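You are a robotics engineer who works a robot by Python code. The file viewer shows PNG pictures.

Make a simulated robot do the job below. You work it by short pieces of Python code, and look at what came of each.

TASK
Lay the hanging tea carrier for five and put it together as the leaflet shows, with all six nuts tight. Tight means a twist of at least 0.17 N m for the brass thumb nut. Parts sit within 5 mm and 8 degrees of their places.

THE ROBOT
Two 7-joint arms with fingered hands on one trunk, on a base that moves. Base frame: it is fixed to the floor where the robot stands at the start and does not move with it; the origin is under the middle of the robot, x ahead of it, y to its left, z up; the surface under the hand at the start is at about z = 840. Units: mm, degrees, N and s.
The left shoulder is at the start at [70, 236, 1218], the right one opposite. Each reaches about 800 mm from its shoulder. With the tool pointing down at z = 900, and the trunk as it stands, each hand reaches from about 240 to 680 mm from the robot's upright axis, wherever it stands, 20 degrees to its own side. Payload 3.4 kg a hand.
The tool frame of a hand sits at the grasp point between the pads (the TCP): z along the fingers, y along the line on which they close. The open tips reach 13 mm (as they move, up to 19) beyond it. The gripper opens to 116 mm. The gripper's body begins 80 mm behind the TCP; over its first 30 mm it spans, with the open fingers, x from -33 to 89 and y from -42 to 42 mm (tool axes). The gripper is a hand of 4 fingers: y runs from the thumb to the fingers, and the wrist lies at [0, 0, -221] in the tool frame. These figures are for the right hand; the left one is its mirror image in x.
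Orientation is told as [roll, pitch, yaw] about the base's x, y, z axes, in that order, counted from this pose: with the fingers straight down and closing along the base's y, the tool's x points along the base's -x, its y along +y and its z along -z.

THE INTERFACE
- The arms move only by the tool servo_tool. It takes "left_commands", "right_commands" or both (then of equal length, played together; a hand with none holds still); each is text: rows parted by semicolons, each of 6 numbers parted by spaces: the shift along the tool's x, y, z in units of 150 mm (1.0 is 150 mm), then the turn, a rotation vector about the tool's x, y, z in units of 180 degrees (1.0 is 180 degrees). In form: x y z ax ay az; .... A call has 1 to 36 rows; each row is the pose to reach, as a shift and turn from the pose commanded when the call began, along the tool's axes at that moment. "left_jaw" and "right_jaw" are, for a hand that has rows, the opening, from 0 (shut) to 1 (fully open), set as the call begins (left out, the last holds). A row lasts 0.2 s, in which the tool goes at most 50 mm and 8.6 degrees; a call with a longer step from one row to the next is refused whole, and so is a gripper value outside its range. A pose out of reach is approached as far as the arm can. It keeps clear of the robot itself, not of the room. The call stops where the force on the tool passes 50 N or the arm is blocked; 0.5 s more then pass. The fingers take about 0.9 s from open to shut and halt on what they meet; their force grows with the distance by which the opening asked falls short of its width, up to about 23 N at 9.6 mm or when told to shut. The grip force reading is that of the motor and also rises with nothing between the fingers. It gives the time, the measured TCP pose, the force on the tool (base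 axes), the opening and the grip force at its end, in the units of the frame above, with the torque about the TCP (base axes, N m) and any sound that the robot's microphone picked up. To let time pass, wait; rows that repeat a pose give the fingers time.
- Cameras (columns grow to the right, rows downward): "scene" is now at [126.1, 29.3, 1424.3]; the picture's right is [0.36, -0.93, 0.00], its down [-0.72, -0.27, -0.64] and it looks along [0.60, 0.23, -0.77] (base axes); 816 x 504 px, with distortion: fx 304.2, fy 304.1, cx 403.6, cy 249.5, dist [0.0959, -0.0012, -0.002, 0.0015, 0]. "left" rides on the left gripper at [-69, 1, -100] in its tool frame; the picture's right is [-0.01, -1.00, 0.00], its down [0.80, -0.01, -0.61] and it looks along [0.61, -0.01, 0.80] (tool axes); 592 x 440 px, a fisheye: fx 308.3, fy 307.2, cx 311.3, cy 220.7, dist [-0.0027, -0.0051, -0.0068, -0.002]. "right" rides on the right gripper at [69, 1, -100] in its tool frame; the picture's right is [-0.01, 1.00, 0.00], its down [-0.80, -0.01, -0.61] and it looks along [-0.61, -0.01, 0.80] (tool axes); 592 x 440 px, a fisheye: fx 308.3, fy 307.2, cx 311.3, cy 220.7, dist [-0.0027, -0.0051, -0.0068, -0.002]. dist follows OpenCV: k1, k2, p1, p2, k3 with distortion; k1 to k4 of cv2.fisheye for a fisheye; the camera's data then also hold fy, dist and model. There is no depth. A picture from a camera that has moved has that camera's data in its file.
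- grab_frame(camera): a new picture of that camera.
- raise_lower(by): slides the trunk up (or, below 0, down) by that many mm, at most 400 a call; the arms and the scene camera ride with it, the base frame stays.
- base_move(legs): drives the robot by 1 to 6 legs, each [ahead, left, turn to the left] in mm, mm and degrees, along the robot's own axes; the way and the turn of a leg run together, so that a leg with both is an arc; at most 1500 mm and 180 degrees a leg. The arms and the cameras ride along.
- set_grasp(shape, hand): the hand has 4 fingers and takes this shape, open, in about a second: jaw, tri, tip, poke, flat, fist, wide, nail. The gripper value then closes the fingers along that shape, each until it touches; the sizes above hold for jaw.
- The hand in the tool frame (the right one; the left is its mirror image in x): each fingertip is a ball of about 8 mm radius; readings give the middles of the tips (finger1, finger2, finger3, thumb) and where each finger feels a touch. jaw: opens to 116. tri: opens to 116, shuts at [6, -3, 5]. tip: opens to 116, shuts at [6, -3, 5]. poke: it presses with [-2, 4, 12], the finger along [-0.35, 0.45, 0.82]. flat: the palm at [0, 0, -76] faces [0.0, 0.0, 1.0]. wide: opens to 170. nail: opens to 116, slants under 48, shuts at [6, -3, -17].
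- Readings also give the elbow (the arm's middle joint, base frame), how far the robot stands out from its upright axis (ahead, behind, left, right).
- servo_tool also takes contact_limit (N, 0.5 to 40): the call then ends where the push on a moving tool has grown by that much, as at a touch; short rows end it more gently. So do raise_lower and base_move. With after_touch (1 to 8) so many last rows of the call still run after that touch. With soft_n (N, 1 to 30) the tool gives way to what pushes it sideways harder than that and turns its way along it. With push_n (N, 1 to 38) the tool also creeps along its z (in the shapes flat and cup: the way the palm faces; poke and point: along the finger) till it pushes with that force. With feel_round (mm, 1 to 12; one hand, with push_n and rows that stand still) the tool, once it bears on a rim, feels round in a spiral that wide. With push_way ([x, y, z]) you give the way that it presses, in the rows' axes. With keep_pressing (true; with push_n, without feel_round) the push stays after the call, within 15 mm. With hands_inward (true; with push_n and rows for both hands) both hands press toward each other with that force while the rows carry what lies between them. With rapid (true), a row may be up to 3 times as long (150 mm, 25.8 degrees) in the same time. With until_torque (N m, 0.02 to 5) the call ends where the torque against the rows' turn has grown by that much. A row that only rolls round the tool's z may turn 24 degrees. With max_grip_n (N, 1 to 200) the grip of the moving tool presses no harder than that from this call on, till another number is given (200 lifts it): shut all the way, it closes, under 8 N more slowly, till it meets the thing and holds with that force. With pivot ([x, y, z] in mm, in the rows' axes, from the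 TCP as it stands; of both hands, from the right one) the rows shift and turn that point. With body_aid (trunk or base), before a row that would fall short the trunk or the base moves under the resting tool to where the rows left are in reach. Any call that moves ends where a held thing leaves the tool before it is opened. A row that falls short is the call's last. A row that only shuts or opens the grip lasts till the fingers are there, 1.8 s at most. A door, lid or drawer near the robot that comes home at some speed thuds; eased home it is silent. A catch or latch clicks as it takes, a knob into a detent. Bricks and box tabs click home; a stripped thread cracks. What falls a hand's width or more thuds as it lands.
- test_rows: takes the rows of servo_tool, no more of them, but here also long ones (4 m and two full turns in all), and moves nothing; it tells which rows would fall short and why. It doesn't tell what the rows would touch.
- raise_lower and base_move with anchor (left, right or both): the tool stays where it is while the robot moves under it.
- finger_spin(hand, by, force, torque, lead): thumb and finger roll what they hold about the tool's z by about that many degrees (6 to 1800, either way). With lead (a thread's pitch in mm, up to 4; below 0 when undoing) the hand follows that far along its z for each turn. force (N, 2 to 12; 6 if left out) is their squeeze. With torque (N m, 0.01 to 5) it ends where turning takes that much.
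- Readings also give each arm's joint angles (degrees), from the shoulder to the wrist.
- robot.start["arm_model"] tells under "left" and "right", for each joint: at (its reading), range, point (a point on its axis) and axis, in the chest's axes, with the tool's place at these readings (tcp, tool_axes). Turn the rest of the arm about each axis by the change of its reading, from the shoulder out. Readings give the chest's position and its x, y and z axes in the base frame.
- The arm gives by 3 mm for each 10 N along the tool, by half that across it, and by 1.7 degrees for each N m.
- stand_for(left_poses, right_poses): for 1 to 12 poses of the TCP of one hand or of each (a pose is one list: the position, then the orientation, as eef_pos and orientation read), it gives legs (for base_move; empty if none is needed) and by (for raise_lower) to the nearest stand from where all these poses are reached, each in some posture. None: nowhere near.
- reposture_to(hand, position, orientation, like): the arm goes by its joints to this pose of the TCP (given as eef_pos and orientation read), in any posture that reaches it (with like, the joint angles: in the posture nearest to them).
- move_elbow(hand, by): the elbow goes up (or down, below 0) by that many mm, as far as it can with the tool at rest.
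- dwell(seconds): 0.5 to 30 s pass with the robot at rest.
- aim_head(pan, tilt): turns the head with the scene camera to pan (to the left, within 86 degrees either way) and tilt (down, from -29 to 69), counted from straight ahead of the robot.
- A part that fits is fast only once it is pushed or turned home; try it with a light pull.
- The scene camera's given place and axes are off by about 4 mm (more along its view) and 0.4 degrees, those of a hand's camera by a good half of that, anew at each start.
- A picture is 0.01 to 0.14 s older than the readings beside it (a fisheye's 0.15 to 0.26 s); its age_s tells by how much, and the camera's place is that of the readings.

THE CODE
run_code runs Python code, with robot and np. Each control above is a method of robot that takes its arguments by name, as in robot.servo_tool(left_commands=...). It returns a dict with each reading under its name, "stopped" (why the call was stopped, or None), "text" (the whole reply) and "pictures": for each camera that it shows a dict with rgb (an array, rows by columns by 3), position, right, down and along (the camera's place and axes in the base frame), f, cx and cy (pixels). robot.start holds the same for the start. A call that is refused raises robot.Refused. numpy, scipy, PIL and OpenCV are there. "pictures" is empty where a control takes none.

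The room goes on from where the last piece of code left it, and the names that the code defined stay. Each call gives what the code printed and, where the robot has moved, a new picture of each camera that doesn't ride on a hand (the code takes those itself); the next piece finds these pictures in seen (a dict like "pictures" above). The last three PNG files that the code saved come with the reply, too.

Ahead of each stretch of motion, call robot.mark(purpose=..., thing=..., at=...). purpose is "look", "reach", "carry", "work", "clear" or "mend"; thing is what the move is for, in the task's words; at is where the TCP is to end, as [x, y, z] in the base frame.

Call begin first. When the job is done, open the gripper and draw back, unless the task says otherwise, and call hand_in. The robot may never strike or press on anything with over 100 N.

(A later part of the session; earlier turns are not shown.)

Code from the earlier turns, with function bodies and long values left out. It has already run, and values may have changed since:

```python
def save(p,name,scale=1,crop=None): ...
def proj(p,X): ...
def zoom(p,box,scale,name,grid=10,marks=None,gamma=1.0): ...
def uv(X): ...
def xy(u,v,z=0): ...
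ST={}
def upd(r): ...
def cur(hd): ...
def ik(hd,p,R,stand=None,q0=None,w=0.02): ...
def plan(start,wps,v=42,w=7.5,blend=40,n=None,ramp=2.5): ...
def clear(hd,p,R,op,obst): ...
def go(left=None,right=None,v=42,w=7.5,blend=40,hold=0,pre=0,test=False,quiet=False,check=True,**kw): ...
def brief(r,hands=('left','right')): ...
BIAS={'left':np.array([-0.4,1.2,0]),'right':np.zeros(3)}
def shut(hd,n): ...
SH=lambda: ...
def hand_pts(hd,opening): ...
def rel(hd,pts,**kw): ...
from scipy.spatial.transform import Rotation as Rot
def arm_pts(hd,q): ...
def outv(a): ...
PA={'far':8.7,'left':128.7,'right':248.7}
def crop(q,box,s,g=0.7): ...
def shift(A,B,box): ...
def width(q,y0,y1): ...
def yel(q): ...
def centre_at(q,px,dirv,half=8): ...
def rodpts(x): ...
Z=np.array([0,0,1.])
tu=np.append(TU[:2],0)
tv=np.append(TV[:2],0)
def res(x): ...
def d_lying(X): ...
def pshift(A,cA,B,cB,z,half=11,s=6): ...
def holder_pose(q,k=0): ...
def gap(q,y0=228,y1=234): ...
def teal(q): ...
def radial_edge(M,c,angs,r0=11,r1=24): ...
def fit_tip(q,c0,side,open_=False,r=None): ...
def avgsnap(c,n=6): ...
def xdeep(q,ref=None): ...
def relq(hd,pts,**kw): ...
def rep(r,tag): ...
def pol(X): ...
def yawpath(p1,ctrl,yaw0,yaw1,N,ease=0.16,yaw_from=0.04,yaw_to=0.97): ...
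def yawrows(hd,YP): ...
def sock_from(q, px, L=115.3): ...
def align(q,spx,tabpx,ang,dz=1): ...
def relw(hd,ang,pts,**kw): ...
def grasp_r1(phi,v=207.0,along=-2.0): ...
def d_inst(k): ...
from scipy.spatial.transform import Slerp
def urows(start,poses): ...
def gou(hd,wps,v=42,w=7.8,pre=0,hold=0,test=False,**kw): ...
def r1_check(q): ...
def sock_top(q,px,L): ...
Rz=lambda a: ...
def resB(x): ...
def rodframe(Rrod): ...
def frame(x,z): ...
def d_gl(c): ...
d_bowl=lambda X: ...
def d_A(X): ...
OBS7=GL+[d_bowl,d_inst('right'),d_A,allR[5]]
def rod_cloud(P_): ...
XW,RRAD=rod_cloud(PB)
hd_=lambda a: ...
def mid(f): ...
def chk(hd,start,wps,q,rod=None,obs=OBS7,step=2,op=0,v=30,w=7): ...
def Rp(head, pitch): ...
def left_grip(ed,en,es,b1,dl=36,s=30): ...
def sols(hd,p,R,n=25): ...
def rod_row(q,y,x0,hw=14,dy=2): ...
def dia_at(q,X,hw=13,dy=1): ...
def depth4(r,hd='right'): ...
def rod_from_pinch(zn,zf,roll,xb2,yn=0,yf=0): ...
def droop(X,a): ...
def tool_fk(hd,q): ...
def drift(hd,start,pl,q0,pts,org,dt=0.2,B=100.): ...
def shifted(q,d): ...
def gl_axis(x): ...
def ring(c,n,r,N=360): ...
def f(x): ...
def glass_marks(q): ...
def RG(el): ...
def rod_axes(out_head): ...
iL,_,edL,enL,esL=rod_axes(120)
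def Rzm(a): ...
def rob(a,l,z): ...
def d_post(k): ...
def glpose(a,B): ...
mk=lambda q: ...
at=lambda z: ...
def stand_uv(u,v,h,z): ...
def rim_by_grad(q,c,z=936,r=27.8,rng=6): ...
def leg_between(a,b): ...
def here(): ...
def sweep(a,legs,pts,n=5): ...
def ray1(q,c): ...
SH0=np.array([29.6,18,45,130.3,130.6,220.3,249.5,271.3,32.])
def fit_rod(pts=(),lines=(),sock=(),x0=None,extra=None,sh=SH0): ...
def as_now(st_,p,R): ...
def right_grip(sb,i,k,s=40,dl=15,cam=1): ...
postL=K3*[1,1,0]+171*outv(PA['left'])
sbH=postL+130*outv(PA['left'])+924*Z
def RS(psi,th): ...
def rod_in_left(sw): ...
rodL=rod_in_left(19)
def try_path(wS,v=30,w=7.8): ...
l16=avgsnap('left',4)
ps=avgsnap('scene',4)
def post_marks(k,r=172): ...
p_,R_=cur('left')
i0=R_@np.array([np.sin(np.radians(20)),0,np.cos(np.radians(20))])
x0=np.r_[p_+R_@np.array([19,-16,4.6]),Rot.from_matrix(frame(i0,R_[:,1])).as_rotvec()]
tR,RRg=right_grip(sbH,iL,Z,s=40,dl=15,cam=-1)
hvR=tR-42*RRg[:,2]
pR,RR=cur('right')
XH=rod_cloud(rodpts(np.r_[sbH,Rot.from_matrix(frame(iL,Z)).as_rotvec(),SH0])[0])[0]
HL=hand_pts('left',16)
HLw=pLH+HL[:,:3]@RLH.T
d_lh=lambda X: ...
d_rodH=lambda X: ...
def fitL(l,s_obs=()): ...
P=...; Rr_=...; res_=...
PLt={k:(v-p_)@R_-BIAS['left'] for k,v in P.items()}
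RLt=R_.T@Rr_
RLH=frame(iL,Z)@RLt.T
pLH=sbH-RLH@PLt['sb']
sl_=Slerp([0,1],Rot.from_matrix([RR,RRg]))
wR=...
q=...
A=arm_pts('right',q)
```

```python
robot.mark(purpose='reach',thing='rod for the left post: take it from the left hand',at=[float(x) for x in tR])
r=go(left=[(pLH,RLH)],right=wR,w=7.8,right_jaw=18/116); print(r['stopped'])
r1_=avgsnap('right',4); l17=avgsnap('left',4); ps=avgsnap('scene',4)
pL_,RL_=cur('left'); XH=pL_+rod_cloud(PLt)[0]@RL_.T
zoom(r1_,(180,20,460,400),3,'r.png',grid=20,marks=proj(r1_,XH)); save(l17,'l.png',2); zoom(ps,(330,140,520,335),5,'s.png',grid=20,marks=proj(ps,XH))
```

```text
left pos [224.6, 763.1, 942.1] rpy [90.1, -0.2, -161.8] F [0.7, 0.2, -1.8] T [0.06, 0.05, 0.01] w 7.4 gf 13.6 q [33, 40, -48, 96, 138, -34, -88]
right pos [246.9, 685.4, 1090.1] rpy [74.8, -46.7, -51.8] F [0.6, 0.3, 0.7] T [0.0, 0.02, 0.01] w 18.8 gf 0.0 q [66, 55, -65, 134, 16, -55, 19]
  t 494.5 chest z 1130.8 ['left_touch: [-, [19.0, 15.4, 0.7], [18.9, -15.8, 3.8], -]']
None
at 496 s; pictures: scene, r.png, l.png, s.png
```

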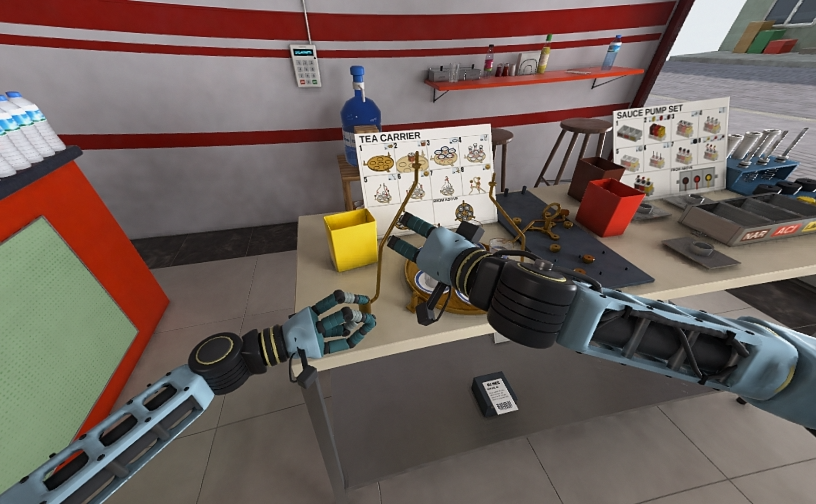

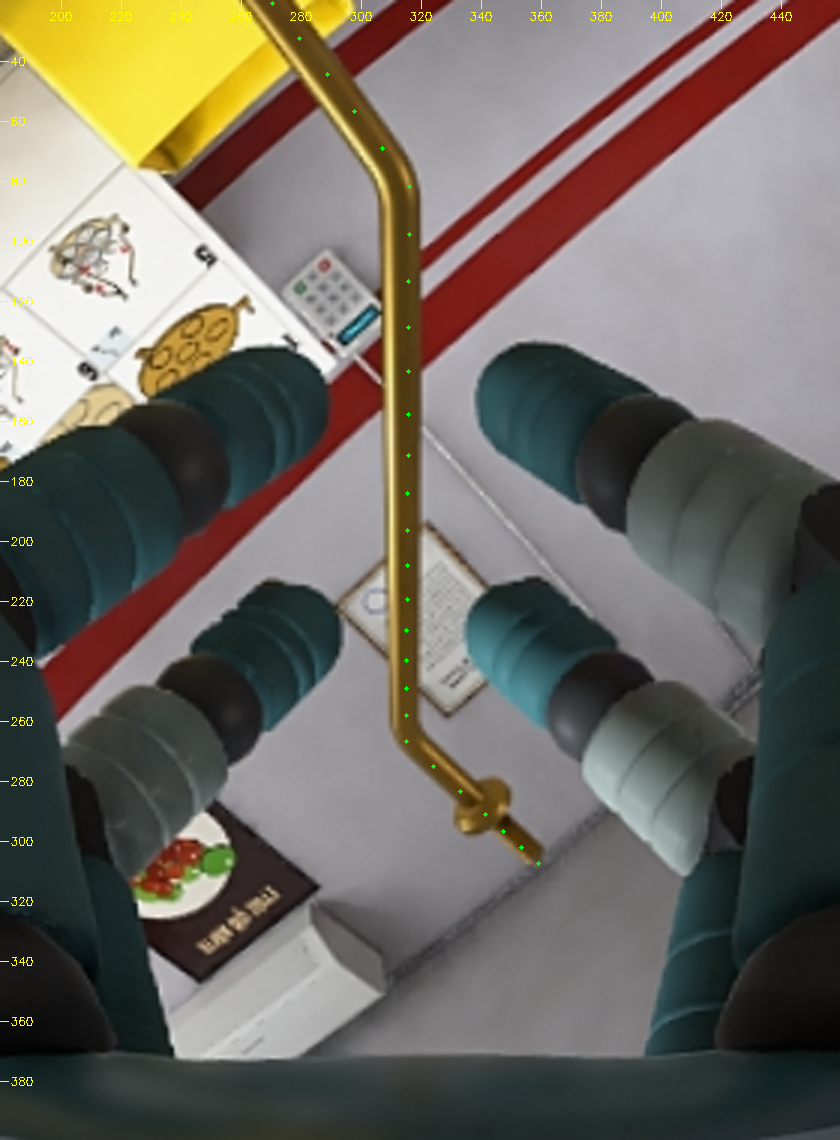

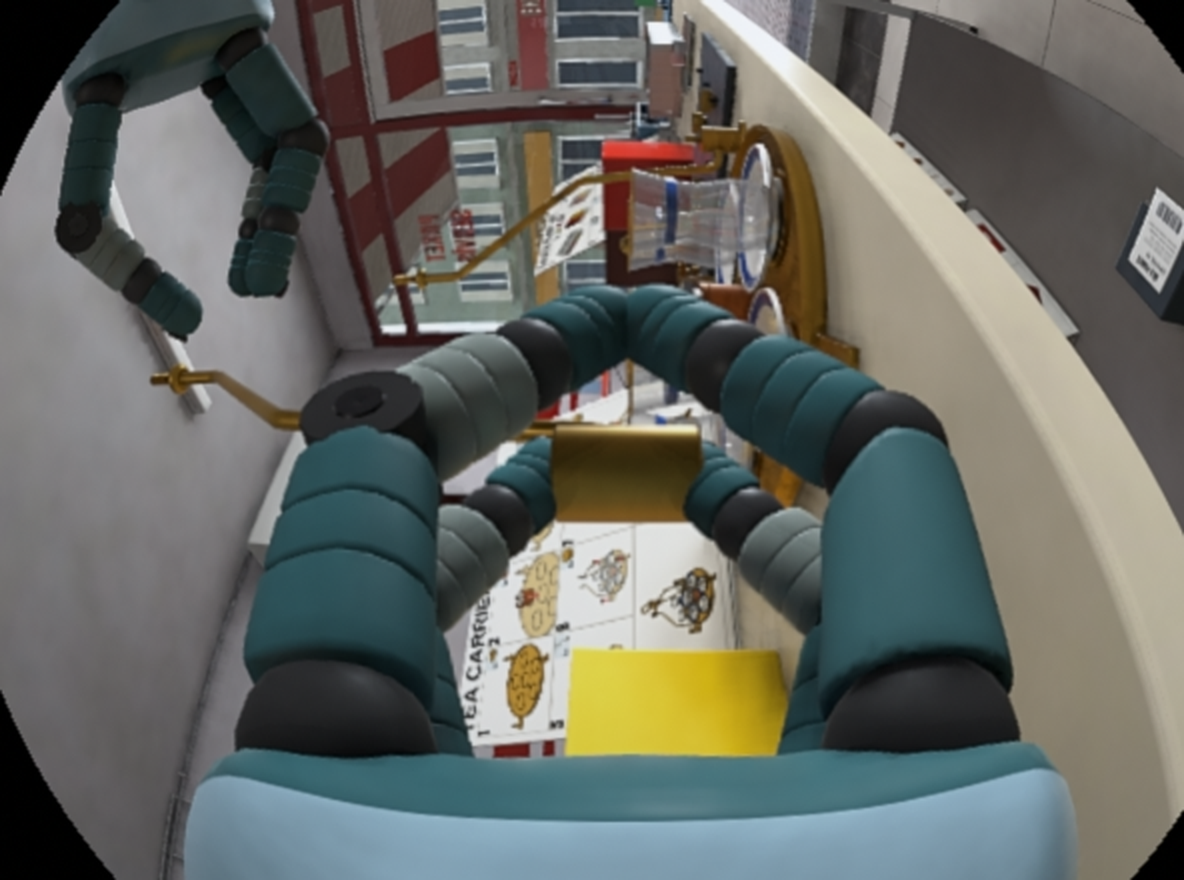

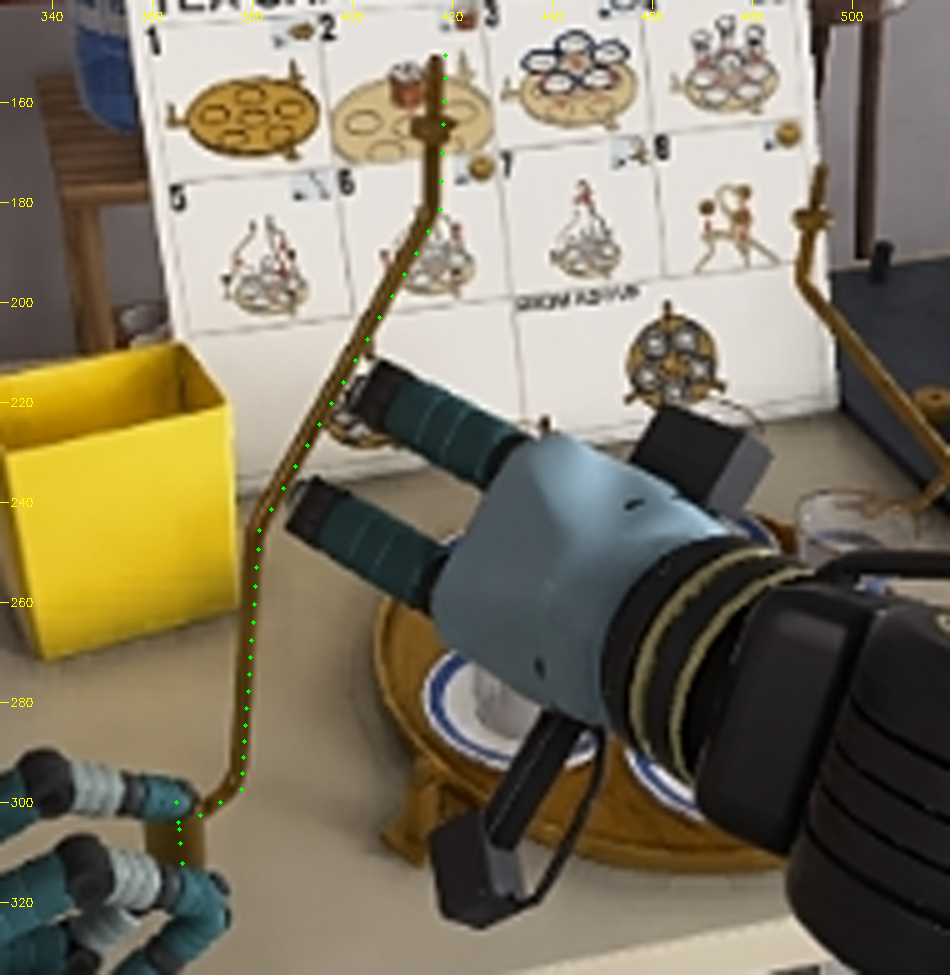

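```python
pR,RR=cur('right'); PH={k:pL_+RL_@v for k,v in PLt.items()}
print({k:np.round((v-pR)@RR,1).tolist() for k,v in PH.items()})
T=np.array([[19,17.4,4.6],[-19,17.4,4.6],[-19,-17.4,4.6],[19,-17.4,4.6]]); TW=pR+T@RR.T
lb_=shifted(l17,-RL_@np.array(BIAS['left']))
M=[]
for t_ in TW:
    d=t_-lb_['position']; M.append(ring(t_,d/np.linalg.norm(d),7.9,13))
zoom(l17,(60,100,165,225),9,'a.png',grid=10,gamma=0.7,marks=proj(lb_,np.vstack(M+[XH])))
```

```text
{'sb': [163.8, -51.8, 62.1], 'st': [140.5, -30.7, 56.4], 'f0': [150.7, -40.0, 58.9], 'f1': [130.4, -60.8, 64.5], 'b1': [38.0, 2.5, 47.6], 'b2': [-86.2, 1.6, 47.8], 'col': [-107.5, 20.9, 42.6], 'tip': [-123.4, 35.3, 38.8]}
at 496 s; pictures: a.png
```

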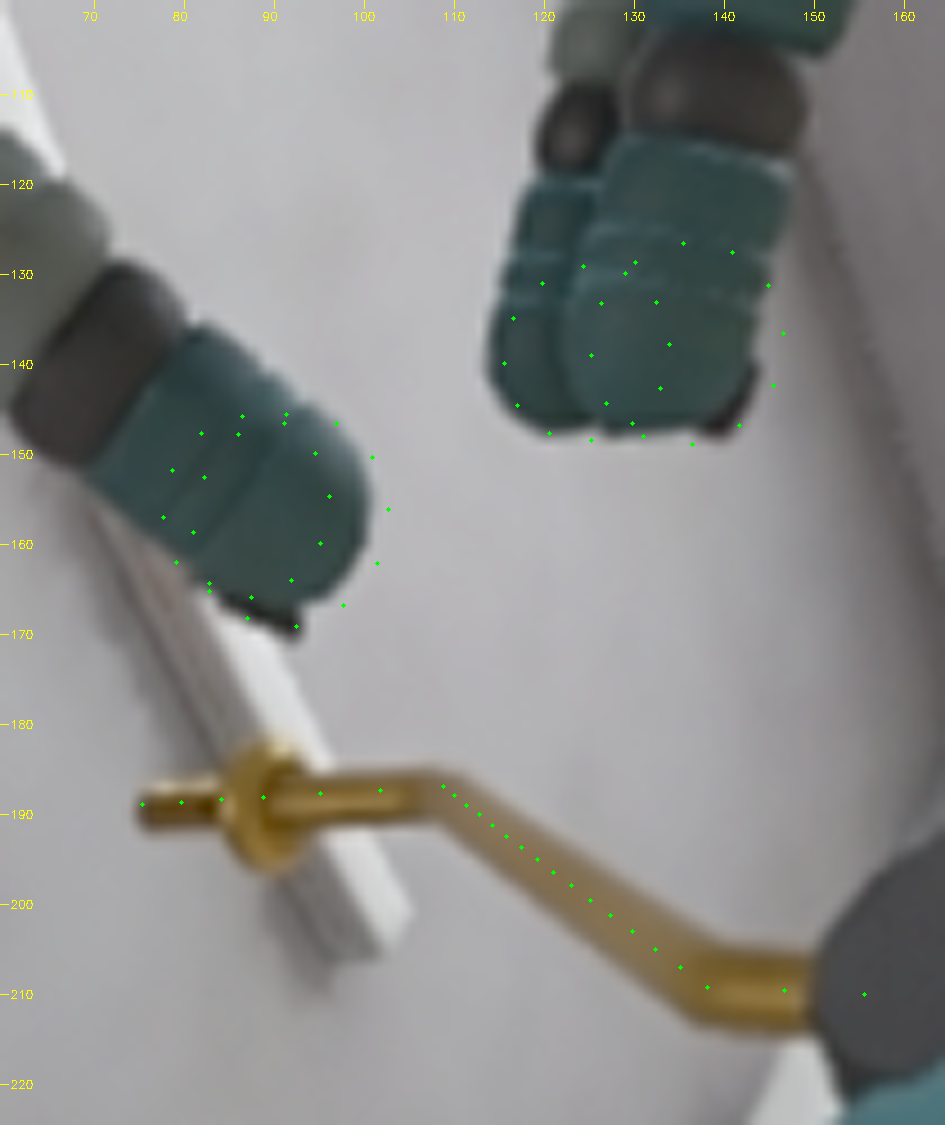

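```python
r=rel('right',[(0,-0.3*z/44,z) for z in (3,9,17,25,32,37.5,41,43,44,44)])
r2_=avgsnap('right',2); l18=avgsnap('left',3)
r=shut('right',3); L=[r]
for k in range(2): r=upd(robot.dwell(seconds=0.5)); L.append(r)
print([depth4(x) for x in L]); print(np.round(np.mean([x['right_touch'] for x in L],0),2))
r3_=avgsnap('right',3); l19=avgsnap('left',3)
zoom(r2_,(220,60,410,330),4,'a.png',grid=20); zoom(r3_,(220,60,410,330),4,'b.png',grid=20); zoom(l19,(60,120,165,235),8,'c.png',grid=10,gamma=0.7)
```

```text
right pos [284.6, 705.0, 1082.0] rpy [74.8, -46.7, -51.8] F [-1.0, 0.3, -0.3] T [0.0, 0.0, -0.01] w 18.8 gf 0.1 q [67, 48, -67, 125, 14, -52, 17]
  t 500.1 chest z 1130.8 ['left_touch: [-, [18.5, 14.5, 1.0], [19.3, -16.1, 3.9], -]']
right pos [284.9, 705.1, 1082.4] rpy [74.8, -46.6, -51.8] F [0.0, 0.5, 0.6] T [0.06, 0.0, -0.04] w 4.6 gf 3.0 q [67, 48, -67, 125, 14, -52, 17]
  t 502.8 chest z 1130.8 ['left_touch: [-, [18.0, 14.9, 1.0], [19.3, -15.4, 4.8], -]', 'right_touch: [[19.3, 3.8, 5.7], [-19.6, 2.9, 5.0], [-18.8, -2.8, 4.8], [18.3, -3.6, 4.7]]']
  tips [[18.9, 8.3, 5.4], [-18.9, 10.3, 4.8], [-19.2, -9.2, 4.9], [18.3, -9.8, 3.4]]
[[-0.99, -0.45], [-0.49, 0.08], [-0.9, -0.61]]
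[[ 19.1   3.2   5.5]
 [-19.4   3.    4.9]
 [-18.8  -3.1   4.7]
 [ 18.9  -4.    4.7]]
at 505 s; pictures: scene, a.png, b.png, c.png
```

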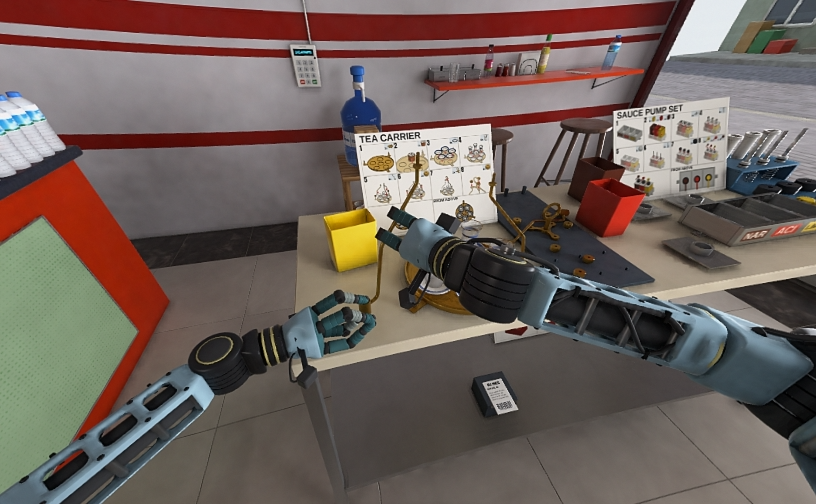

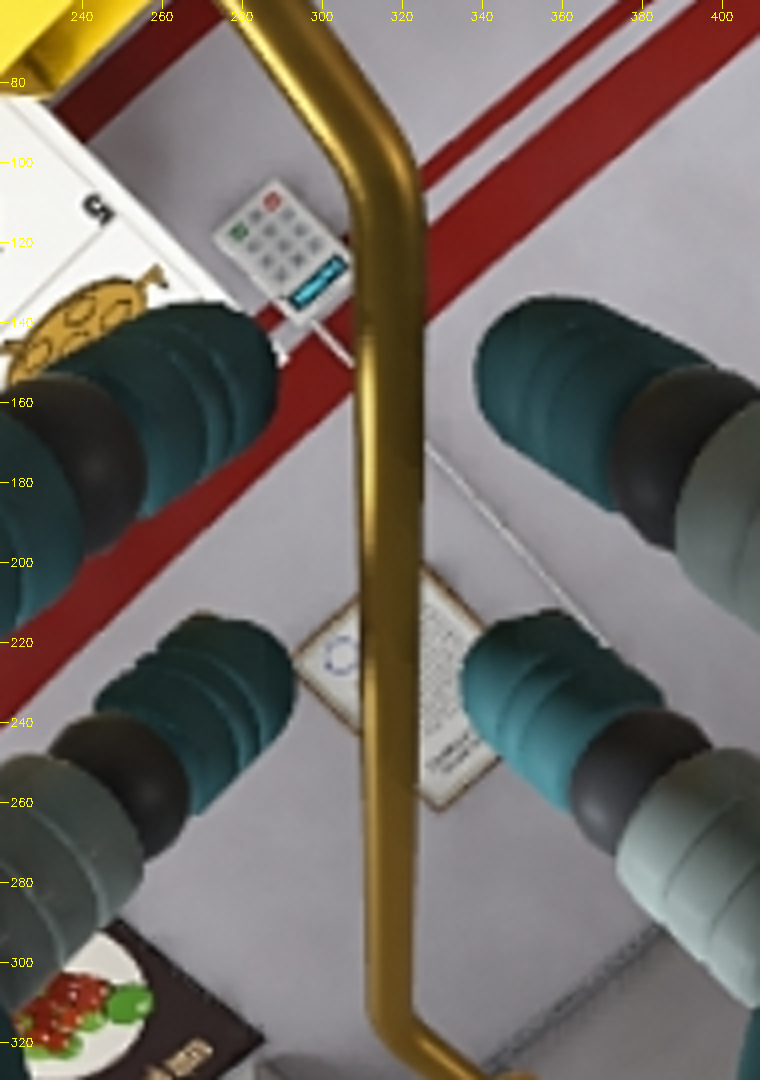

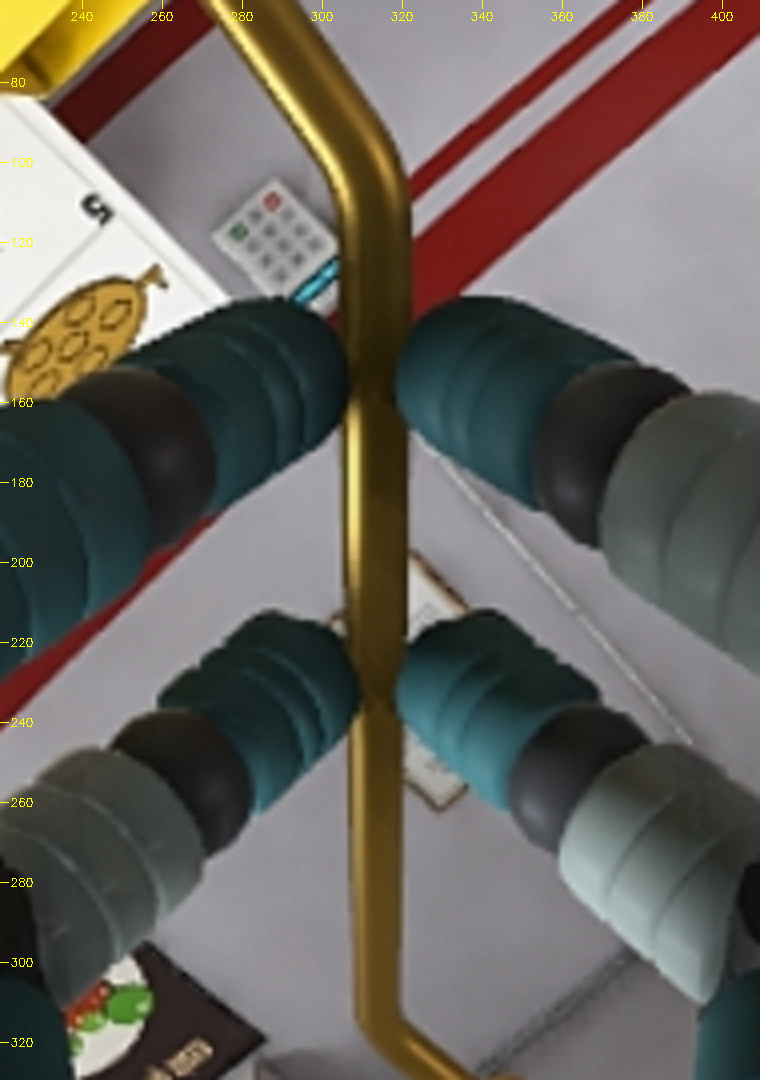

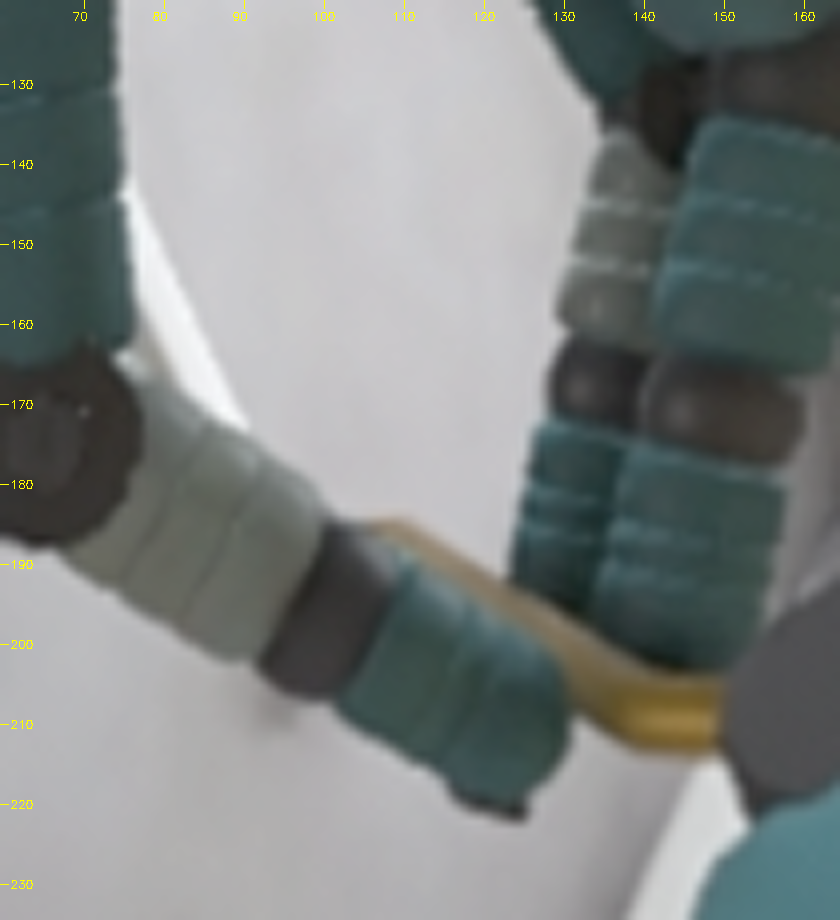

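```python
r=rel('right',[(0,0,0),(0,0.4,0.4),(0,1.0,1.0),(0,1.0,1.0)],right_jaw=10/116)
r=shut('right',3); L=[r]
for k in range(2): r=upd(robot.dwell(seconds=0.5)); L.append(r)
print([depth4(x) for x in L]); print(np.round(np.mean([x['right_touch'] for x in L],0),2))
r3_=avgsnap('right',3); l19=avgsnap('left',3)
zoom(r3_,(220,60,410,330),4,'b.png',grid=20)
```

```text
right pos [285.8, 705.3, 1082.1] rpy [74.8, -46.7, -51.9] F [0.2, 1.2, -0.6] T [0.0, -0.02, 0.03] w 8.9 gf 0.1 q [67, 48, -67, 124, 14, -52, 17]
  t 508.6 chest z 1130.8 ['left_touch: [-, [19.0, 14.7, 0.9], [19.0, -15.4, 3.9], -]']
right pos [286.2, 705.4, 1082.4] rpy [74.8, -46.7, -51.9] F [-0.1, -0.3, -0.1] T [0.0, -0.04, -0.03] w 3.6 gf 2.9 q [67, 48, -67, 124, 14, -52, 17]
  t 509.6 chest z 1130.8 ['left_touch: [-, [18.6, 14.9, 0.6], [19.4, -16.0, 3.8], -]', 'right_touch: [[19.0, 3.1, 5.4], [-18.7, 3.5, 4.8], [-19.0, -2.5, 5.0], [19.2, -4.0, 5.2]]']
  tips [[18.7, 10.1, 4.9], [-19.1, 10.1, 5.0], [-18.0, -10.5, 5.1], [19.6, -9.4, 3.5]]
[[-1.09, -0.44], [-0.47, -0.98], [-0.55, -0.15]]
[[ 19.    3.1   5. ]
 [-19.3   3.8   5.1]
 [-19.   -2.8   4.8]
 [ 19.3  -4.1   5.1]]
at 512 s; pictures: scene, b.png
```

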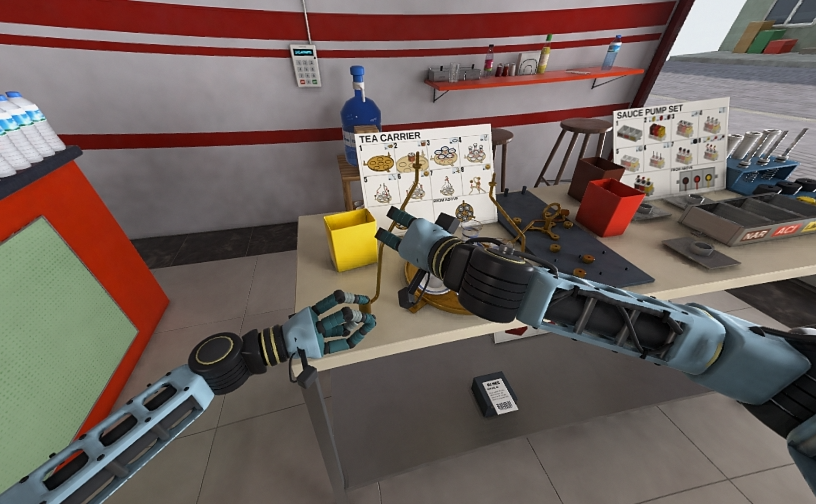

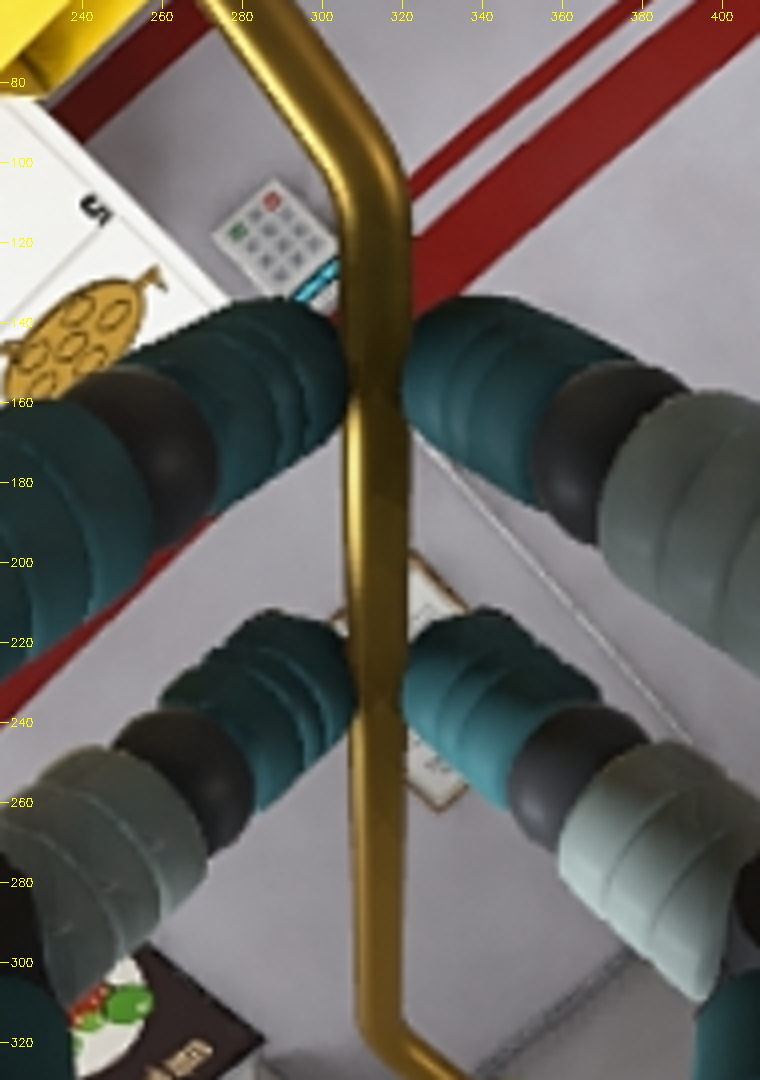

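```python
robot.mark(purpose='clear',thing='rod: left hand lets go of the socket',at=[float(x) for x in cur('left')[0]])
r=shut('right',18); print(depth4(r))
r=rel('left',[(0,0,0)]*2,left_jaw=52/116); print(r['stopped'],depth4(r),r['right_ft_force'],r['right_fingertips'],r['left_fingertips'])
```

```text
right pos [286.2, 705.4, 1082.3] rpy [74.8, -46.7, -51.9] F [0.9, -0.2, 0.6] T [0.01, -0.01, 0.02] w 4.4 gf 17.8 q [67, 48, -67, 124, 14, -52, 17]
  t 512.2 chest z 1130.8 ['left_touch: [-, [19.1, 15.5, 0.4], [19.6, -16.5, 4.2], -]', 'right_touch: [[18.7, 3.0, 3.8], [-19.2, 4.1, 3.7], [-19.2, -2.3, 4.3], [18.8, -3.4, 3.4]]']
  tips [[19.3, 8.4, 4.4], [-19.2, 9.0, 4.4], [-18.1, -7.8, 3.4], [18.9, -9.6, 3.4]]
[1.59, 1.0]
left pos [224.7, 763.3, 942.4] rpy [90.2, -0.1, -161.9] F [-0.3, 0.7, -0.5] T [0.02, -0.01, 0.0] w 51.8 gf 0.2 q [33, 40, -48, 96, 138, -34, -88]
  t 513.4 chest z 1130.8 ['right_touch: [[18.6, 2.6, 4.2], [-18.5, 3.4, 4.2], [-19.5, -2.6, 4.3], [19.5, -3.5, 4.2]]']
None [0.65, 0.58] [-0.5, -0.2, 1.1] [[19.3, 8.4, 4.4], [-19.2, 9.0, 4.4], [-18.1, -7.8, 3.4], [19.5, -9.0, 3.5]] [[-18.7, 34.3, 5.3], [19.2, 34.3, 5.1], [19.3, -35.4, 4.8], [-19.4, -34.1, 6.0]]
at 513 s; pictures: scene
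```

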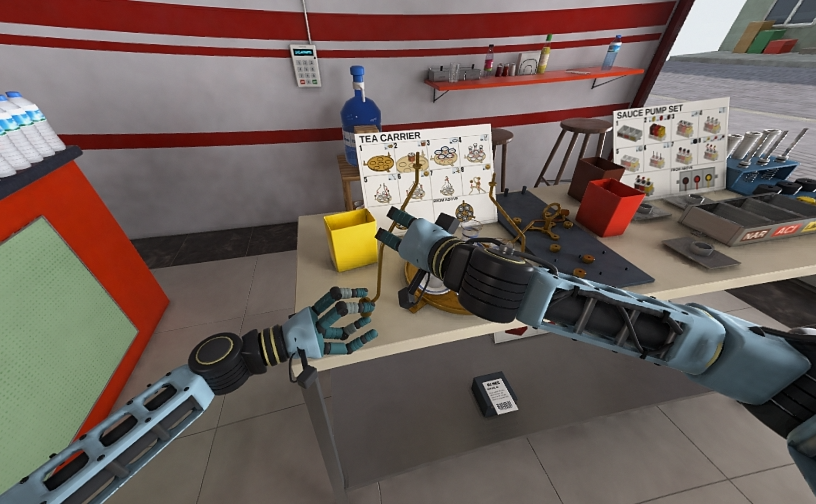

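```python
r4_=avgsnap('right',4); l20=avgsnap('left',4); ps=avgsnap('scene',4)
zoom(r4_,(220,0,410,380),3,'a.png',grid=20); save(l20,'l.png',2); zoom(l20,(245,190,385,290),8,'b.png',grid=10)
```

```text
at 513 s; pictures: a.png, l.png, b.png
```

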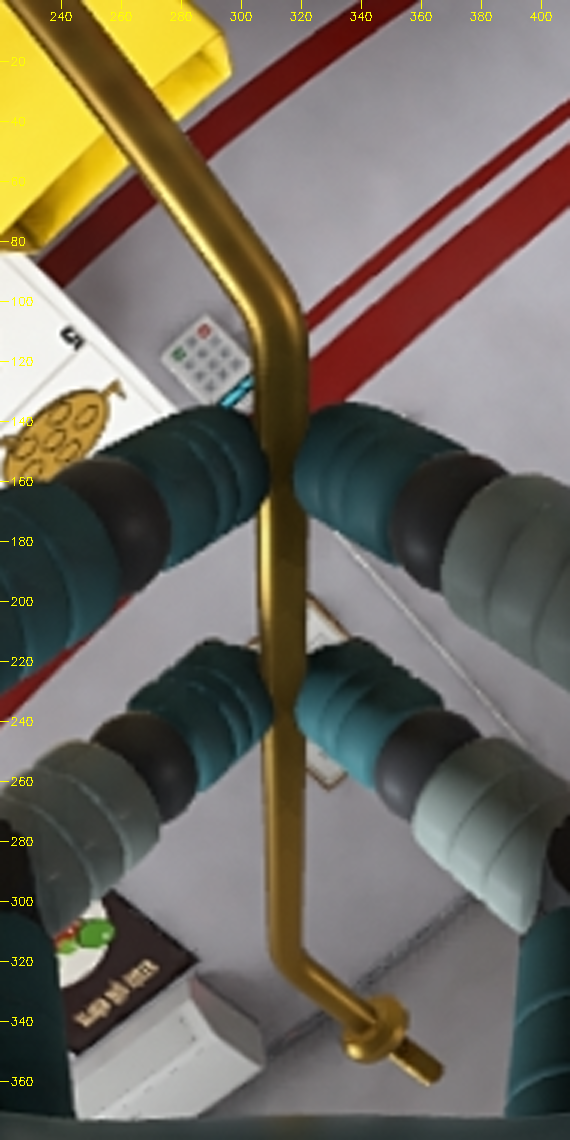

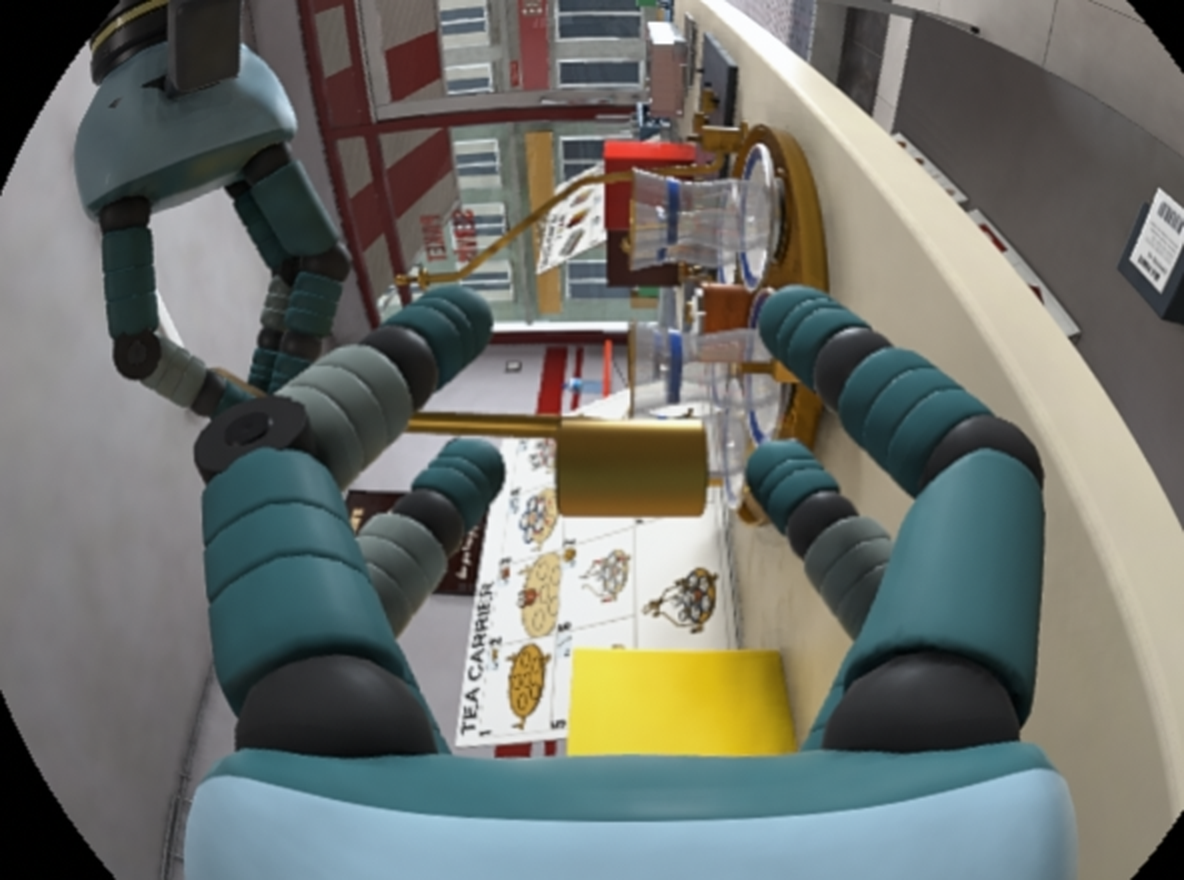

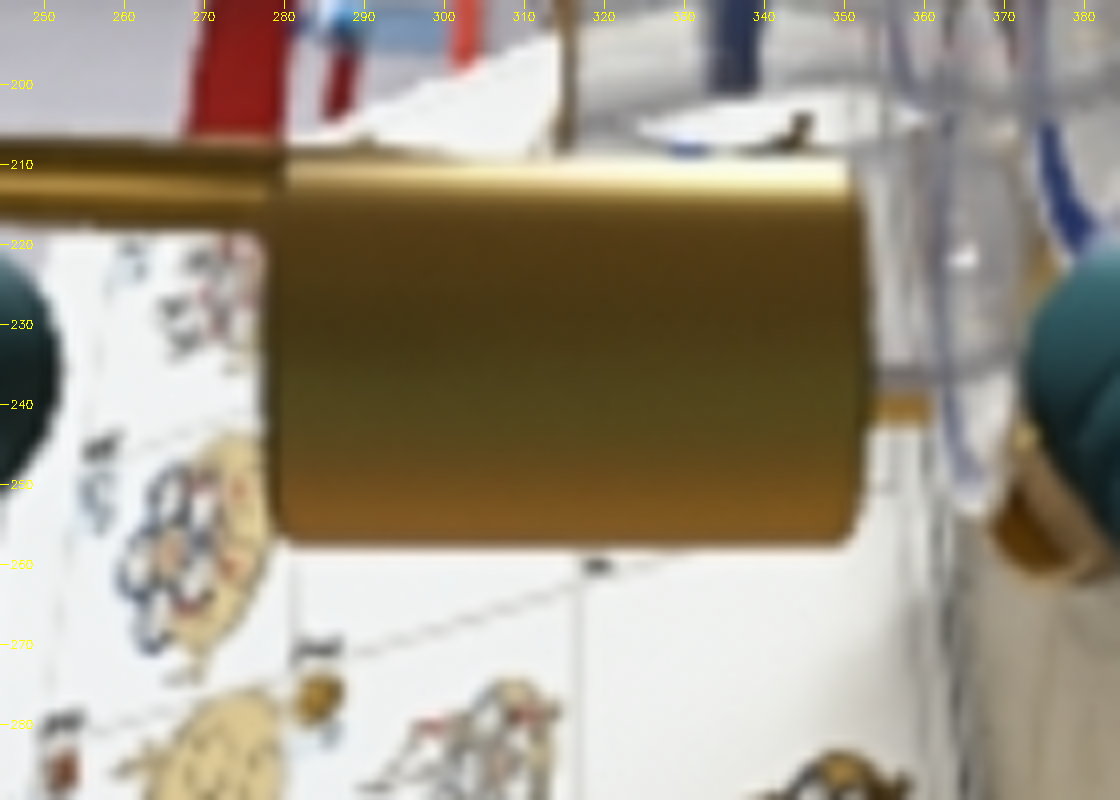

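```python
pL_,RL_=cur('left'); pR,RR=cur('right')
lb_=shifted(l20,-RL_@np.array(BIAS['left'])); rb_=shifted(r4_,-RR@np.array(BIAS['right']))
x0=np.r_[sbH,Rot.from_matrix(frame(iL,Z)).as_rotvec()]
dsock=np.linalg.norm(pL_+RL_@np.array([18.7,0,4.7])-lb_['position'])
xR_,P,Rr_,res_=fit_rod(pts=[(lb_,'sb',(351.3,233.6),0.5),(lb_,'st',(279.6,233.4),0.5),(rb_,'b1',(313.8,103.5),2),(rb_,'b2',(314.6,318),2),(rb_,'col',(344.7,342.3),1.5),(rb_,'tip',(364.5,359),1.5)],
  lines=[(lb_,('f1','b1'),(260,212.6),0.3),(lb_,('f1','b1'),(212,211.3),0.3),(rb_,('b1','b2'),(313.8,180),1),(rb_,('f1','b1'),(230,0),1.5)],x0=x0,
  extra=lambda P,Rr_:[(np.linalg.norm((P['sb']+P['st'])/2-lb_['position'])-dsock)/0.7]+[(((P[k]-pR)@RR)[2]-4.3)/1.0 for k in('b1','b2')])
print(np.round(res_,1)); print('sb',uv(P['sb']),'tilt u,v',np.degrees([Rr_[:,2]@tu,Rr_[:,2]@tv]),'heading',np.degrees(np.arctan2(Rr_[:,0]@tv,Rr_[:,0]@tu)))
PRt={k:(v-pR)@RR for k,v in P.items()}; RRt=RR.T@Rr_; print({k:np.round(v,1).tolist() for k,v in PRt.items()})
Rfin=frame(iL,Z)@RRt.T; print(Rot.from_matrix(Rfin@RR.T).as_rotvec(degrees=True))
tcp_at=lambda s:s-Rfin@PRt['sb']
wR=[(tcp_at(postL+22*outv(PA['left'])+916*Z),Rfin,20),(tcp_at(postL+899*Z),Rfin)]
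plR=plan((pR,RR),wR,v=14,w=3,ramp=3); N=len(plR); print(N)
wL=[(pL_-12*RL_[:,2],RL_,10),(xy(120,724,928),RL_)]
plL=[(pL_,RL_)]*3+plan((pL_,RL_),wL,v=22,w=3,n=N-3); print(len(plL))
q=np.array(ST['right_joint angles']); ql=np.array(ST['left_joint angles']); rodRt=rod_cloud(PRt)[0]; HL=hand_pts('left',52)
for (a,Ra),(b,Rb) in zip(plR,plL):
    X=a+rodRt@Ra.T; HLw=b+HL[:,:3]@Rb.T; q,e=ik('right',a,Ra,None,q); ql,e2=ik('left',b,Rb,None,ql)
    print(np.round(uv(X[-4])),'rod-left',int((d_lh(X)-RRAD).min()),'rod-glass',int((OBS7[4](X)-RRAD).min()),'rh',np.round(clear('right',a,Ra,2,[OBS7[0],OBS7[4],OBS7[6],d_lh])),np.round(q),np.round(ql),round(e2,1))
D,Q=drift('right',(pR,RR),plR,np.array(ST['right_joint angles']),[(19,0,4.6),(-19,0,4.6)],PRt['sb'],B=30.); print(np.round(D[-1],2))
cR,cL=urows((pR,RR),plR),urows((pL_,RL_),plL); print(robot.test_rows(left_commands=cL,right_commands=cR)['text'][:200])
```

```text
[ 0.1  0.   0.3  0.2  0.3 -0.4 -0.1  0.2  0.6  0.1 -0.2 -0.2  0.3 -0.1 -0.3  0.9  0.4 -0.8  0.2 -0.6  0.8  1.3  0.7 -0.9 -0.2]
sb [ 17.4 720.9 924.1] tilt u,v [ 0.9 -0.1] heading -60.76213711479414
{'sb': [164.3, -53.3, 16.8], 'st': [140.8, -32.3, 11.5], 'f0': [151.1, -41.5, 13.8], 'f1': [131.0, -62.5, 19.2], 'b1': [38.1, 0.5, 3.4], 'b2': [-86.1, -1.2, 4.1], 'col': [-107.6, 18.1, -0.7], 'tip': [-123.6, 32.4, -4.3]}
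[ 0.1 -0.9  0.8]
13
13
[ 18. 719. 924.] rod-left -2 rod-glass 153 rh [177. 156. 191.  77.] [ 67.  48. -68. 123.  14. -51.  17.] [ 33.  39. -48.  95. 138. -35. -88.] 0.0
[ 22. 713. 923.] rod-left 0 rod-glass 146 rh [172. 151. 184.  78.] [ 67.  49. -67. 123.  15. -50.  17.] [ 33.  39. -48.  95. 138. -35. -88.] 0.0
[ 27. 703. 923.] rod-left 6 rod-glass 135 rh [163. 143. 173.  81.] [ 67.  50. -67. 122.  15. -48.  16.] [ 33.  39. -48.  95. 138. -35. -88.] 0.0
[ 34. 692. 922.] rod-left 20 rod-glass 122 rh [152. 135. 160.  87.] [ 67.  51. -67. 120.  16. -45.  15.] [ 33.  40. -48.  95. 138. -35. -88.] 0.0
[ 41. 680. 921.] rod-left 38 rod-glass 108 rh [142. 127. 147. 101.] [ 67.  53. -67. 119.  17. -42.  15.] [ 33.  40. -47.  94. 139. -36. -89.] 0.0
[ 48. 668. 920.] rod-left 46 rod-glass 95 rh [133. 120. 134. 113.] [ 67.  54. -67. 117.  19. -39.  14.] [ 35.  38. -47.  89. 139. -39. -89.] 0.0
[ 54. 657. 919.] rod-left 56 rod-glass 82 rh [124. 114. 121. 126.] [ 68.  55. -68. 116.  20. -37.  13.] [ 37.  35. -47.  84. 139. -41. -90.] 0.0
[ 61. 645. 918.] rod-left 63 rod-glass 69 rh [115. 109. 108. 139.] [ 68.  56. -68. 114.  21. -34.  11.] [ 40.  32. -48.  78. 139. -44. -91.] 0.0
[ 68. 634. 915.] rod-left 70 rod-glass 55 rh [107. 104.  95. 151.] [ 68.  57. -68. 112.  22. -31.  10.] [ 42.  29. -48.  72. 139. -47. -92.] 0.0
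[ 74. 623. 911.] rod-left 78 rod-glass 43 rh [ 98.  97.  84. 155.] [ 68.  57. -69. 110.  23. -29.   9.] [ 45.  26. -47.  65. 140. -50. -94.] 0.0
[ 79. 615. 904.] rod-left 84 rod-glass 33 rh [ 89.  91.  77. 157.] [ 68.  58. -69. 108.  23. -27.   9.] [ 48.  22. -47.  57. 140. -53. -95.] 0.0
[ 81. 610. 900.] rod-left 88 rod-glass 28 rh [ 83.  86.  73. 157.] [ 68.  58. -69. 107.  23. -26.   9.] [ 50.  20. -47.  51. 140. -55. -97.] 0.0
[ 82. 609. 899.] rod-left 90 rod-glass 26 rh [ 81.  85.  72. 158.] [ 67.  58. -69. 107.  23. -25.   9.] [ 51.  19. -47.  49. 140. -56. -97.] 0.0
[[0.7 0.1 0.8]
 [0.7 0.1 0.9]]
every row is in reach
left fingertips at the last pose, as now bent (base frame): [[327.0, 771.0, 960.0], [363.0, 783.0, 960.0], [363.0, 783.0, 891.0], [327.0, 771.0, 892.0]]
right fingertips at the l
at 513 s; pictures: scene
```

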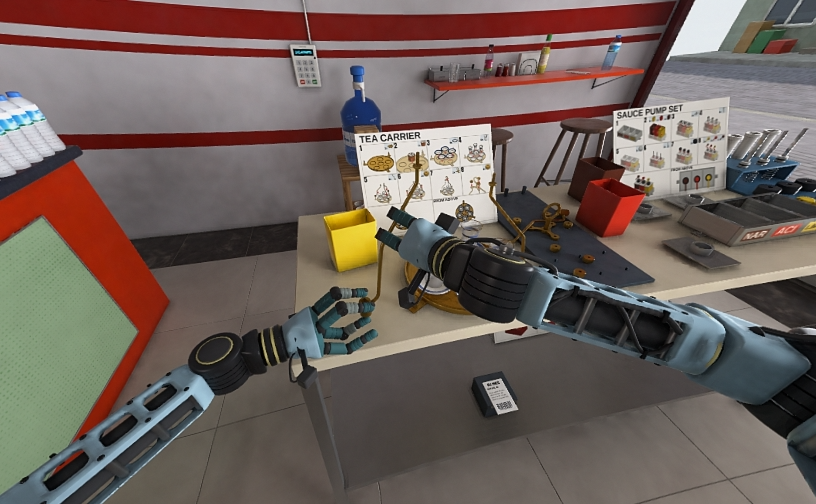

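```python
plR=plan((pR,RR),wR,v=11.5,w=3,ramp=3); N=len(plR); plL=[(pL_,RL_)]*4+plan((pL_,RL_),wL,v=22,w=3,n=N-4)
cR,cL=urows((pR,RR),plR),urows((pL_,RL_),plL); assert len(plL)==N
robot.mark(purpose='carry',thing='rod onto the left post',at=[float(x) for x in tcp_at(postL+845*Z)])
r=upd(robot.servo_tool(left_commands=cL,right_commands=cR)); brief(r); print(r['stopped'],depth4(r))
```

```text
left pos [343.2, 782.4, 925.4] rpy [90.2, -0.2, -161.8] F [-0.1, 0.0, 0.0] T [-0.01, 0.01, 0.01] w 51.8 gf 0.1 q [49, 20, -46, 52, 138, -55, -96]
right pos [363.4, 606.9, 1057.0] rpy [76.2, -47.1, -52.1] F [-1.3, -0.1, -0.6] T [-0.03, -0.02, -0.03] w 3.9 gf 17.9 q [66, 58, -68, 108, 23, -26, 8]
  t 517.7 chest z 1129.4 ['right_touch: [[17.7, 3.2, 4.1], [-18.7, 4.6, 4.3], [-18.2, -3.1, 3.9], [18.7, -3.9, 2.9]]']
None [1.83, 0.88]
at 518 s; pictures: scene
```

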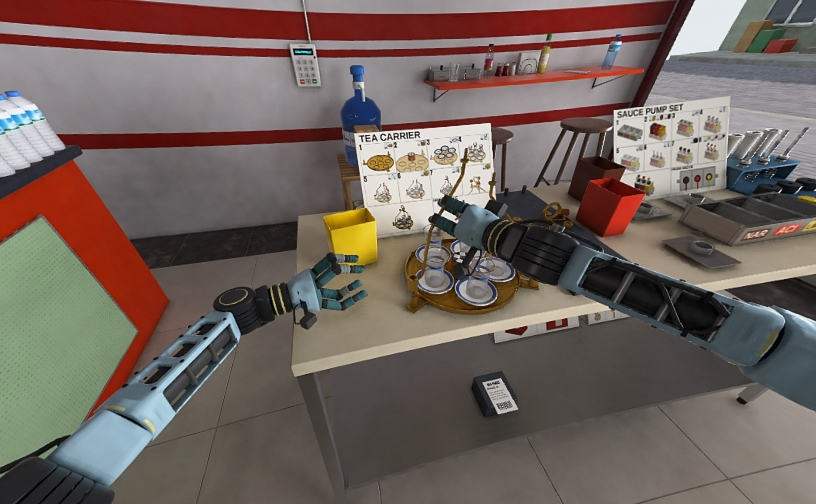

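```python
r5_=avgsnap('right',4); l21=avgsnap('left',6); ps=avgsnap('scene',10)
zoom(r5_,(220,0,410,380),3,'a.png',grid=20); zoom(l21,(250,0,450,80),6,'b.png',grid=10,marks=proj(l21,post_marks('left',171))); zoom(ps,(395,265,435,318),20,'c.png',grid=5,marks=proj(ps,post_marks('left',171)))
```

```text
at 518 s; pictures: a.png, b.png, c.png
```

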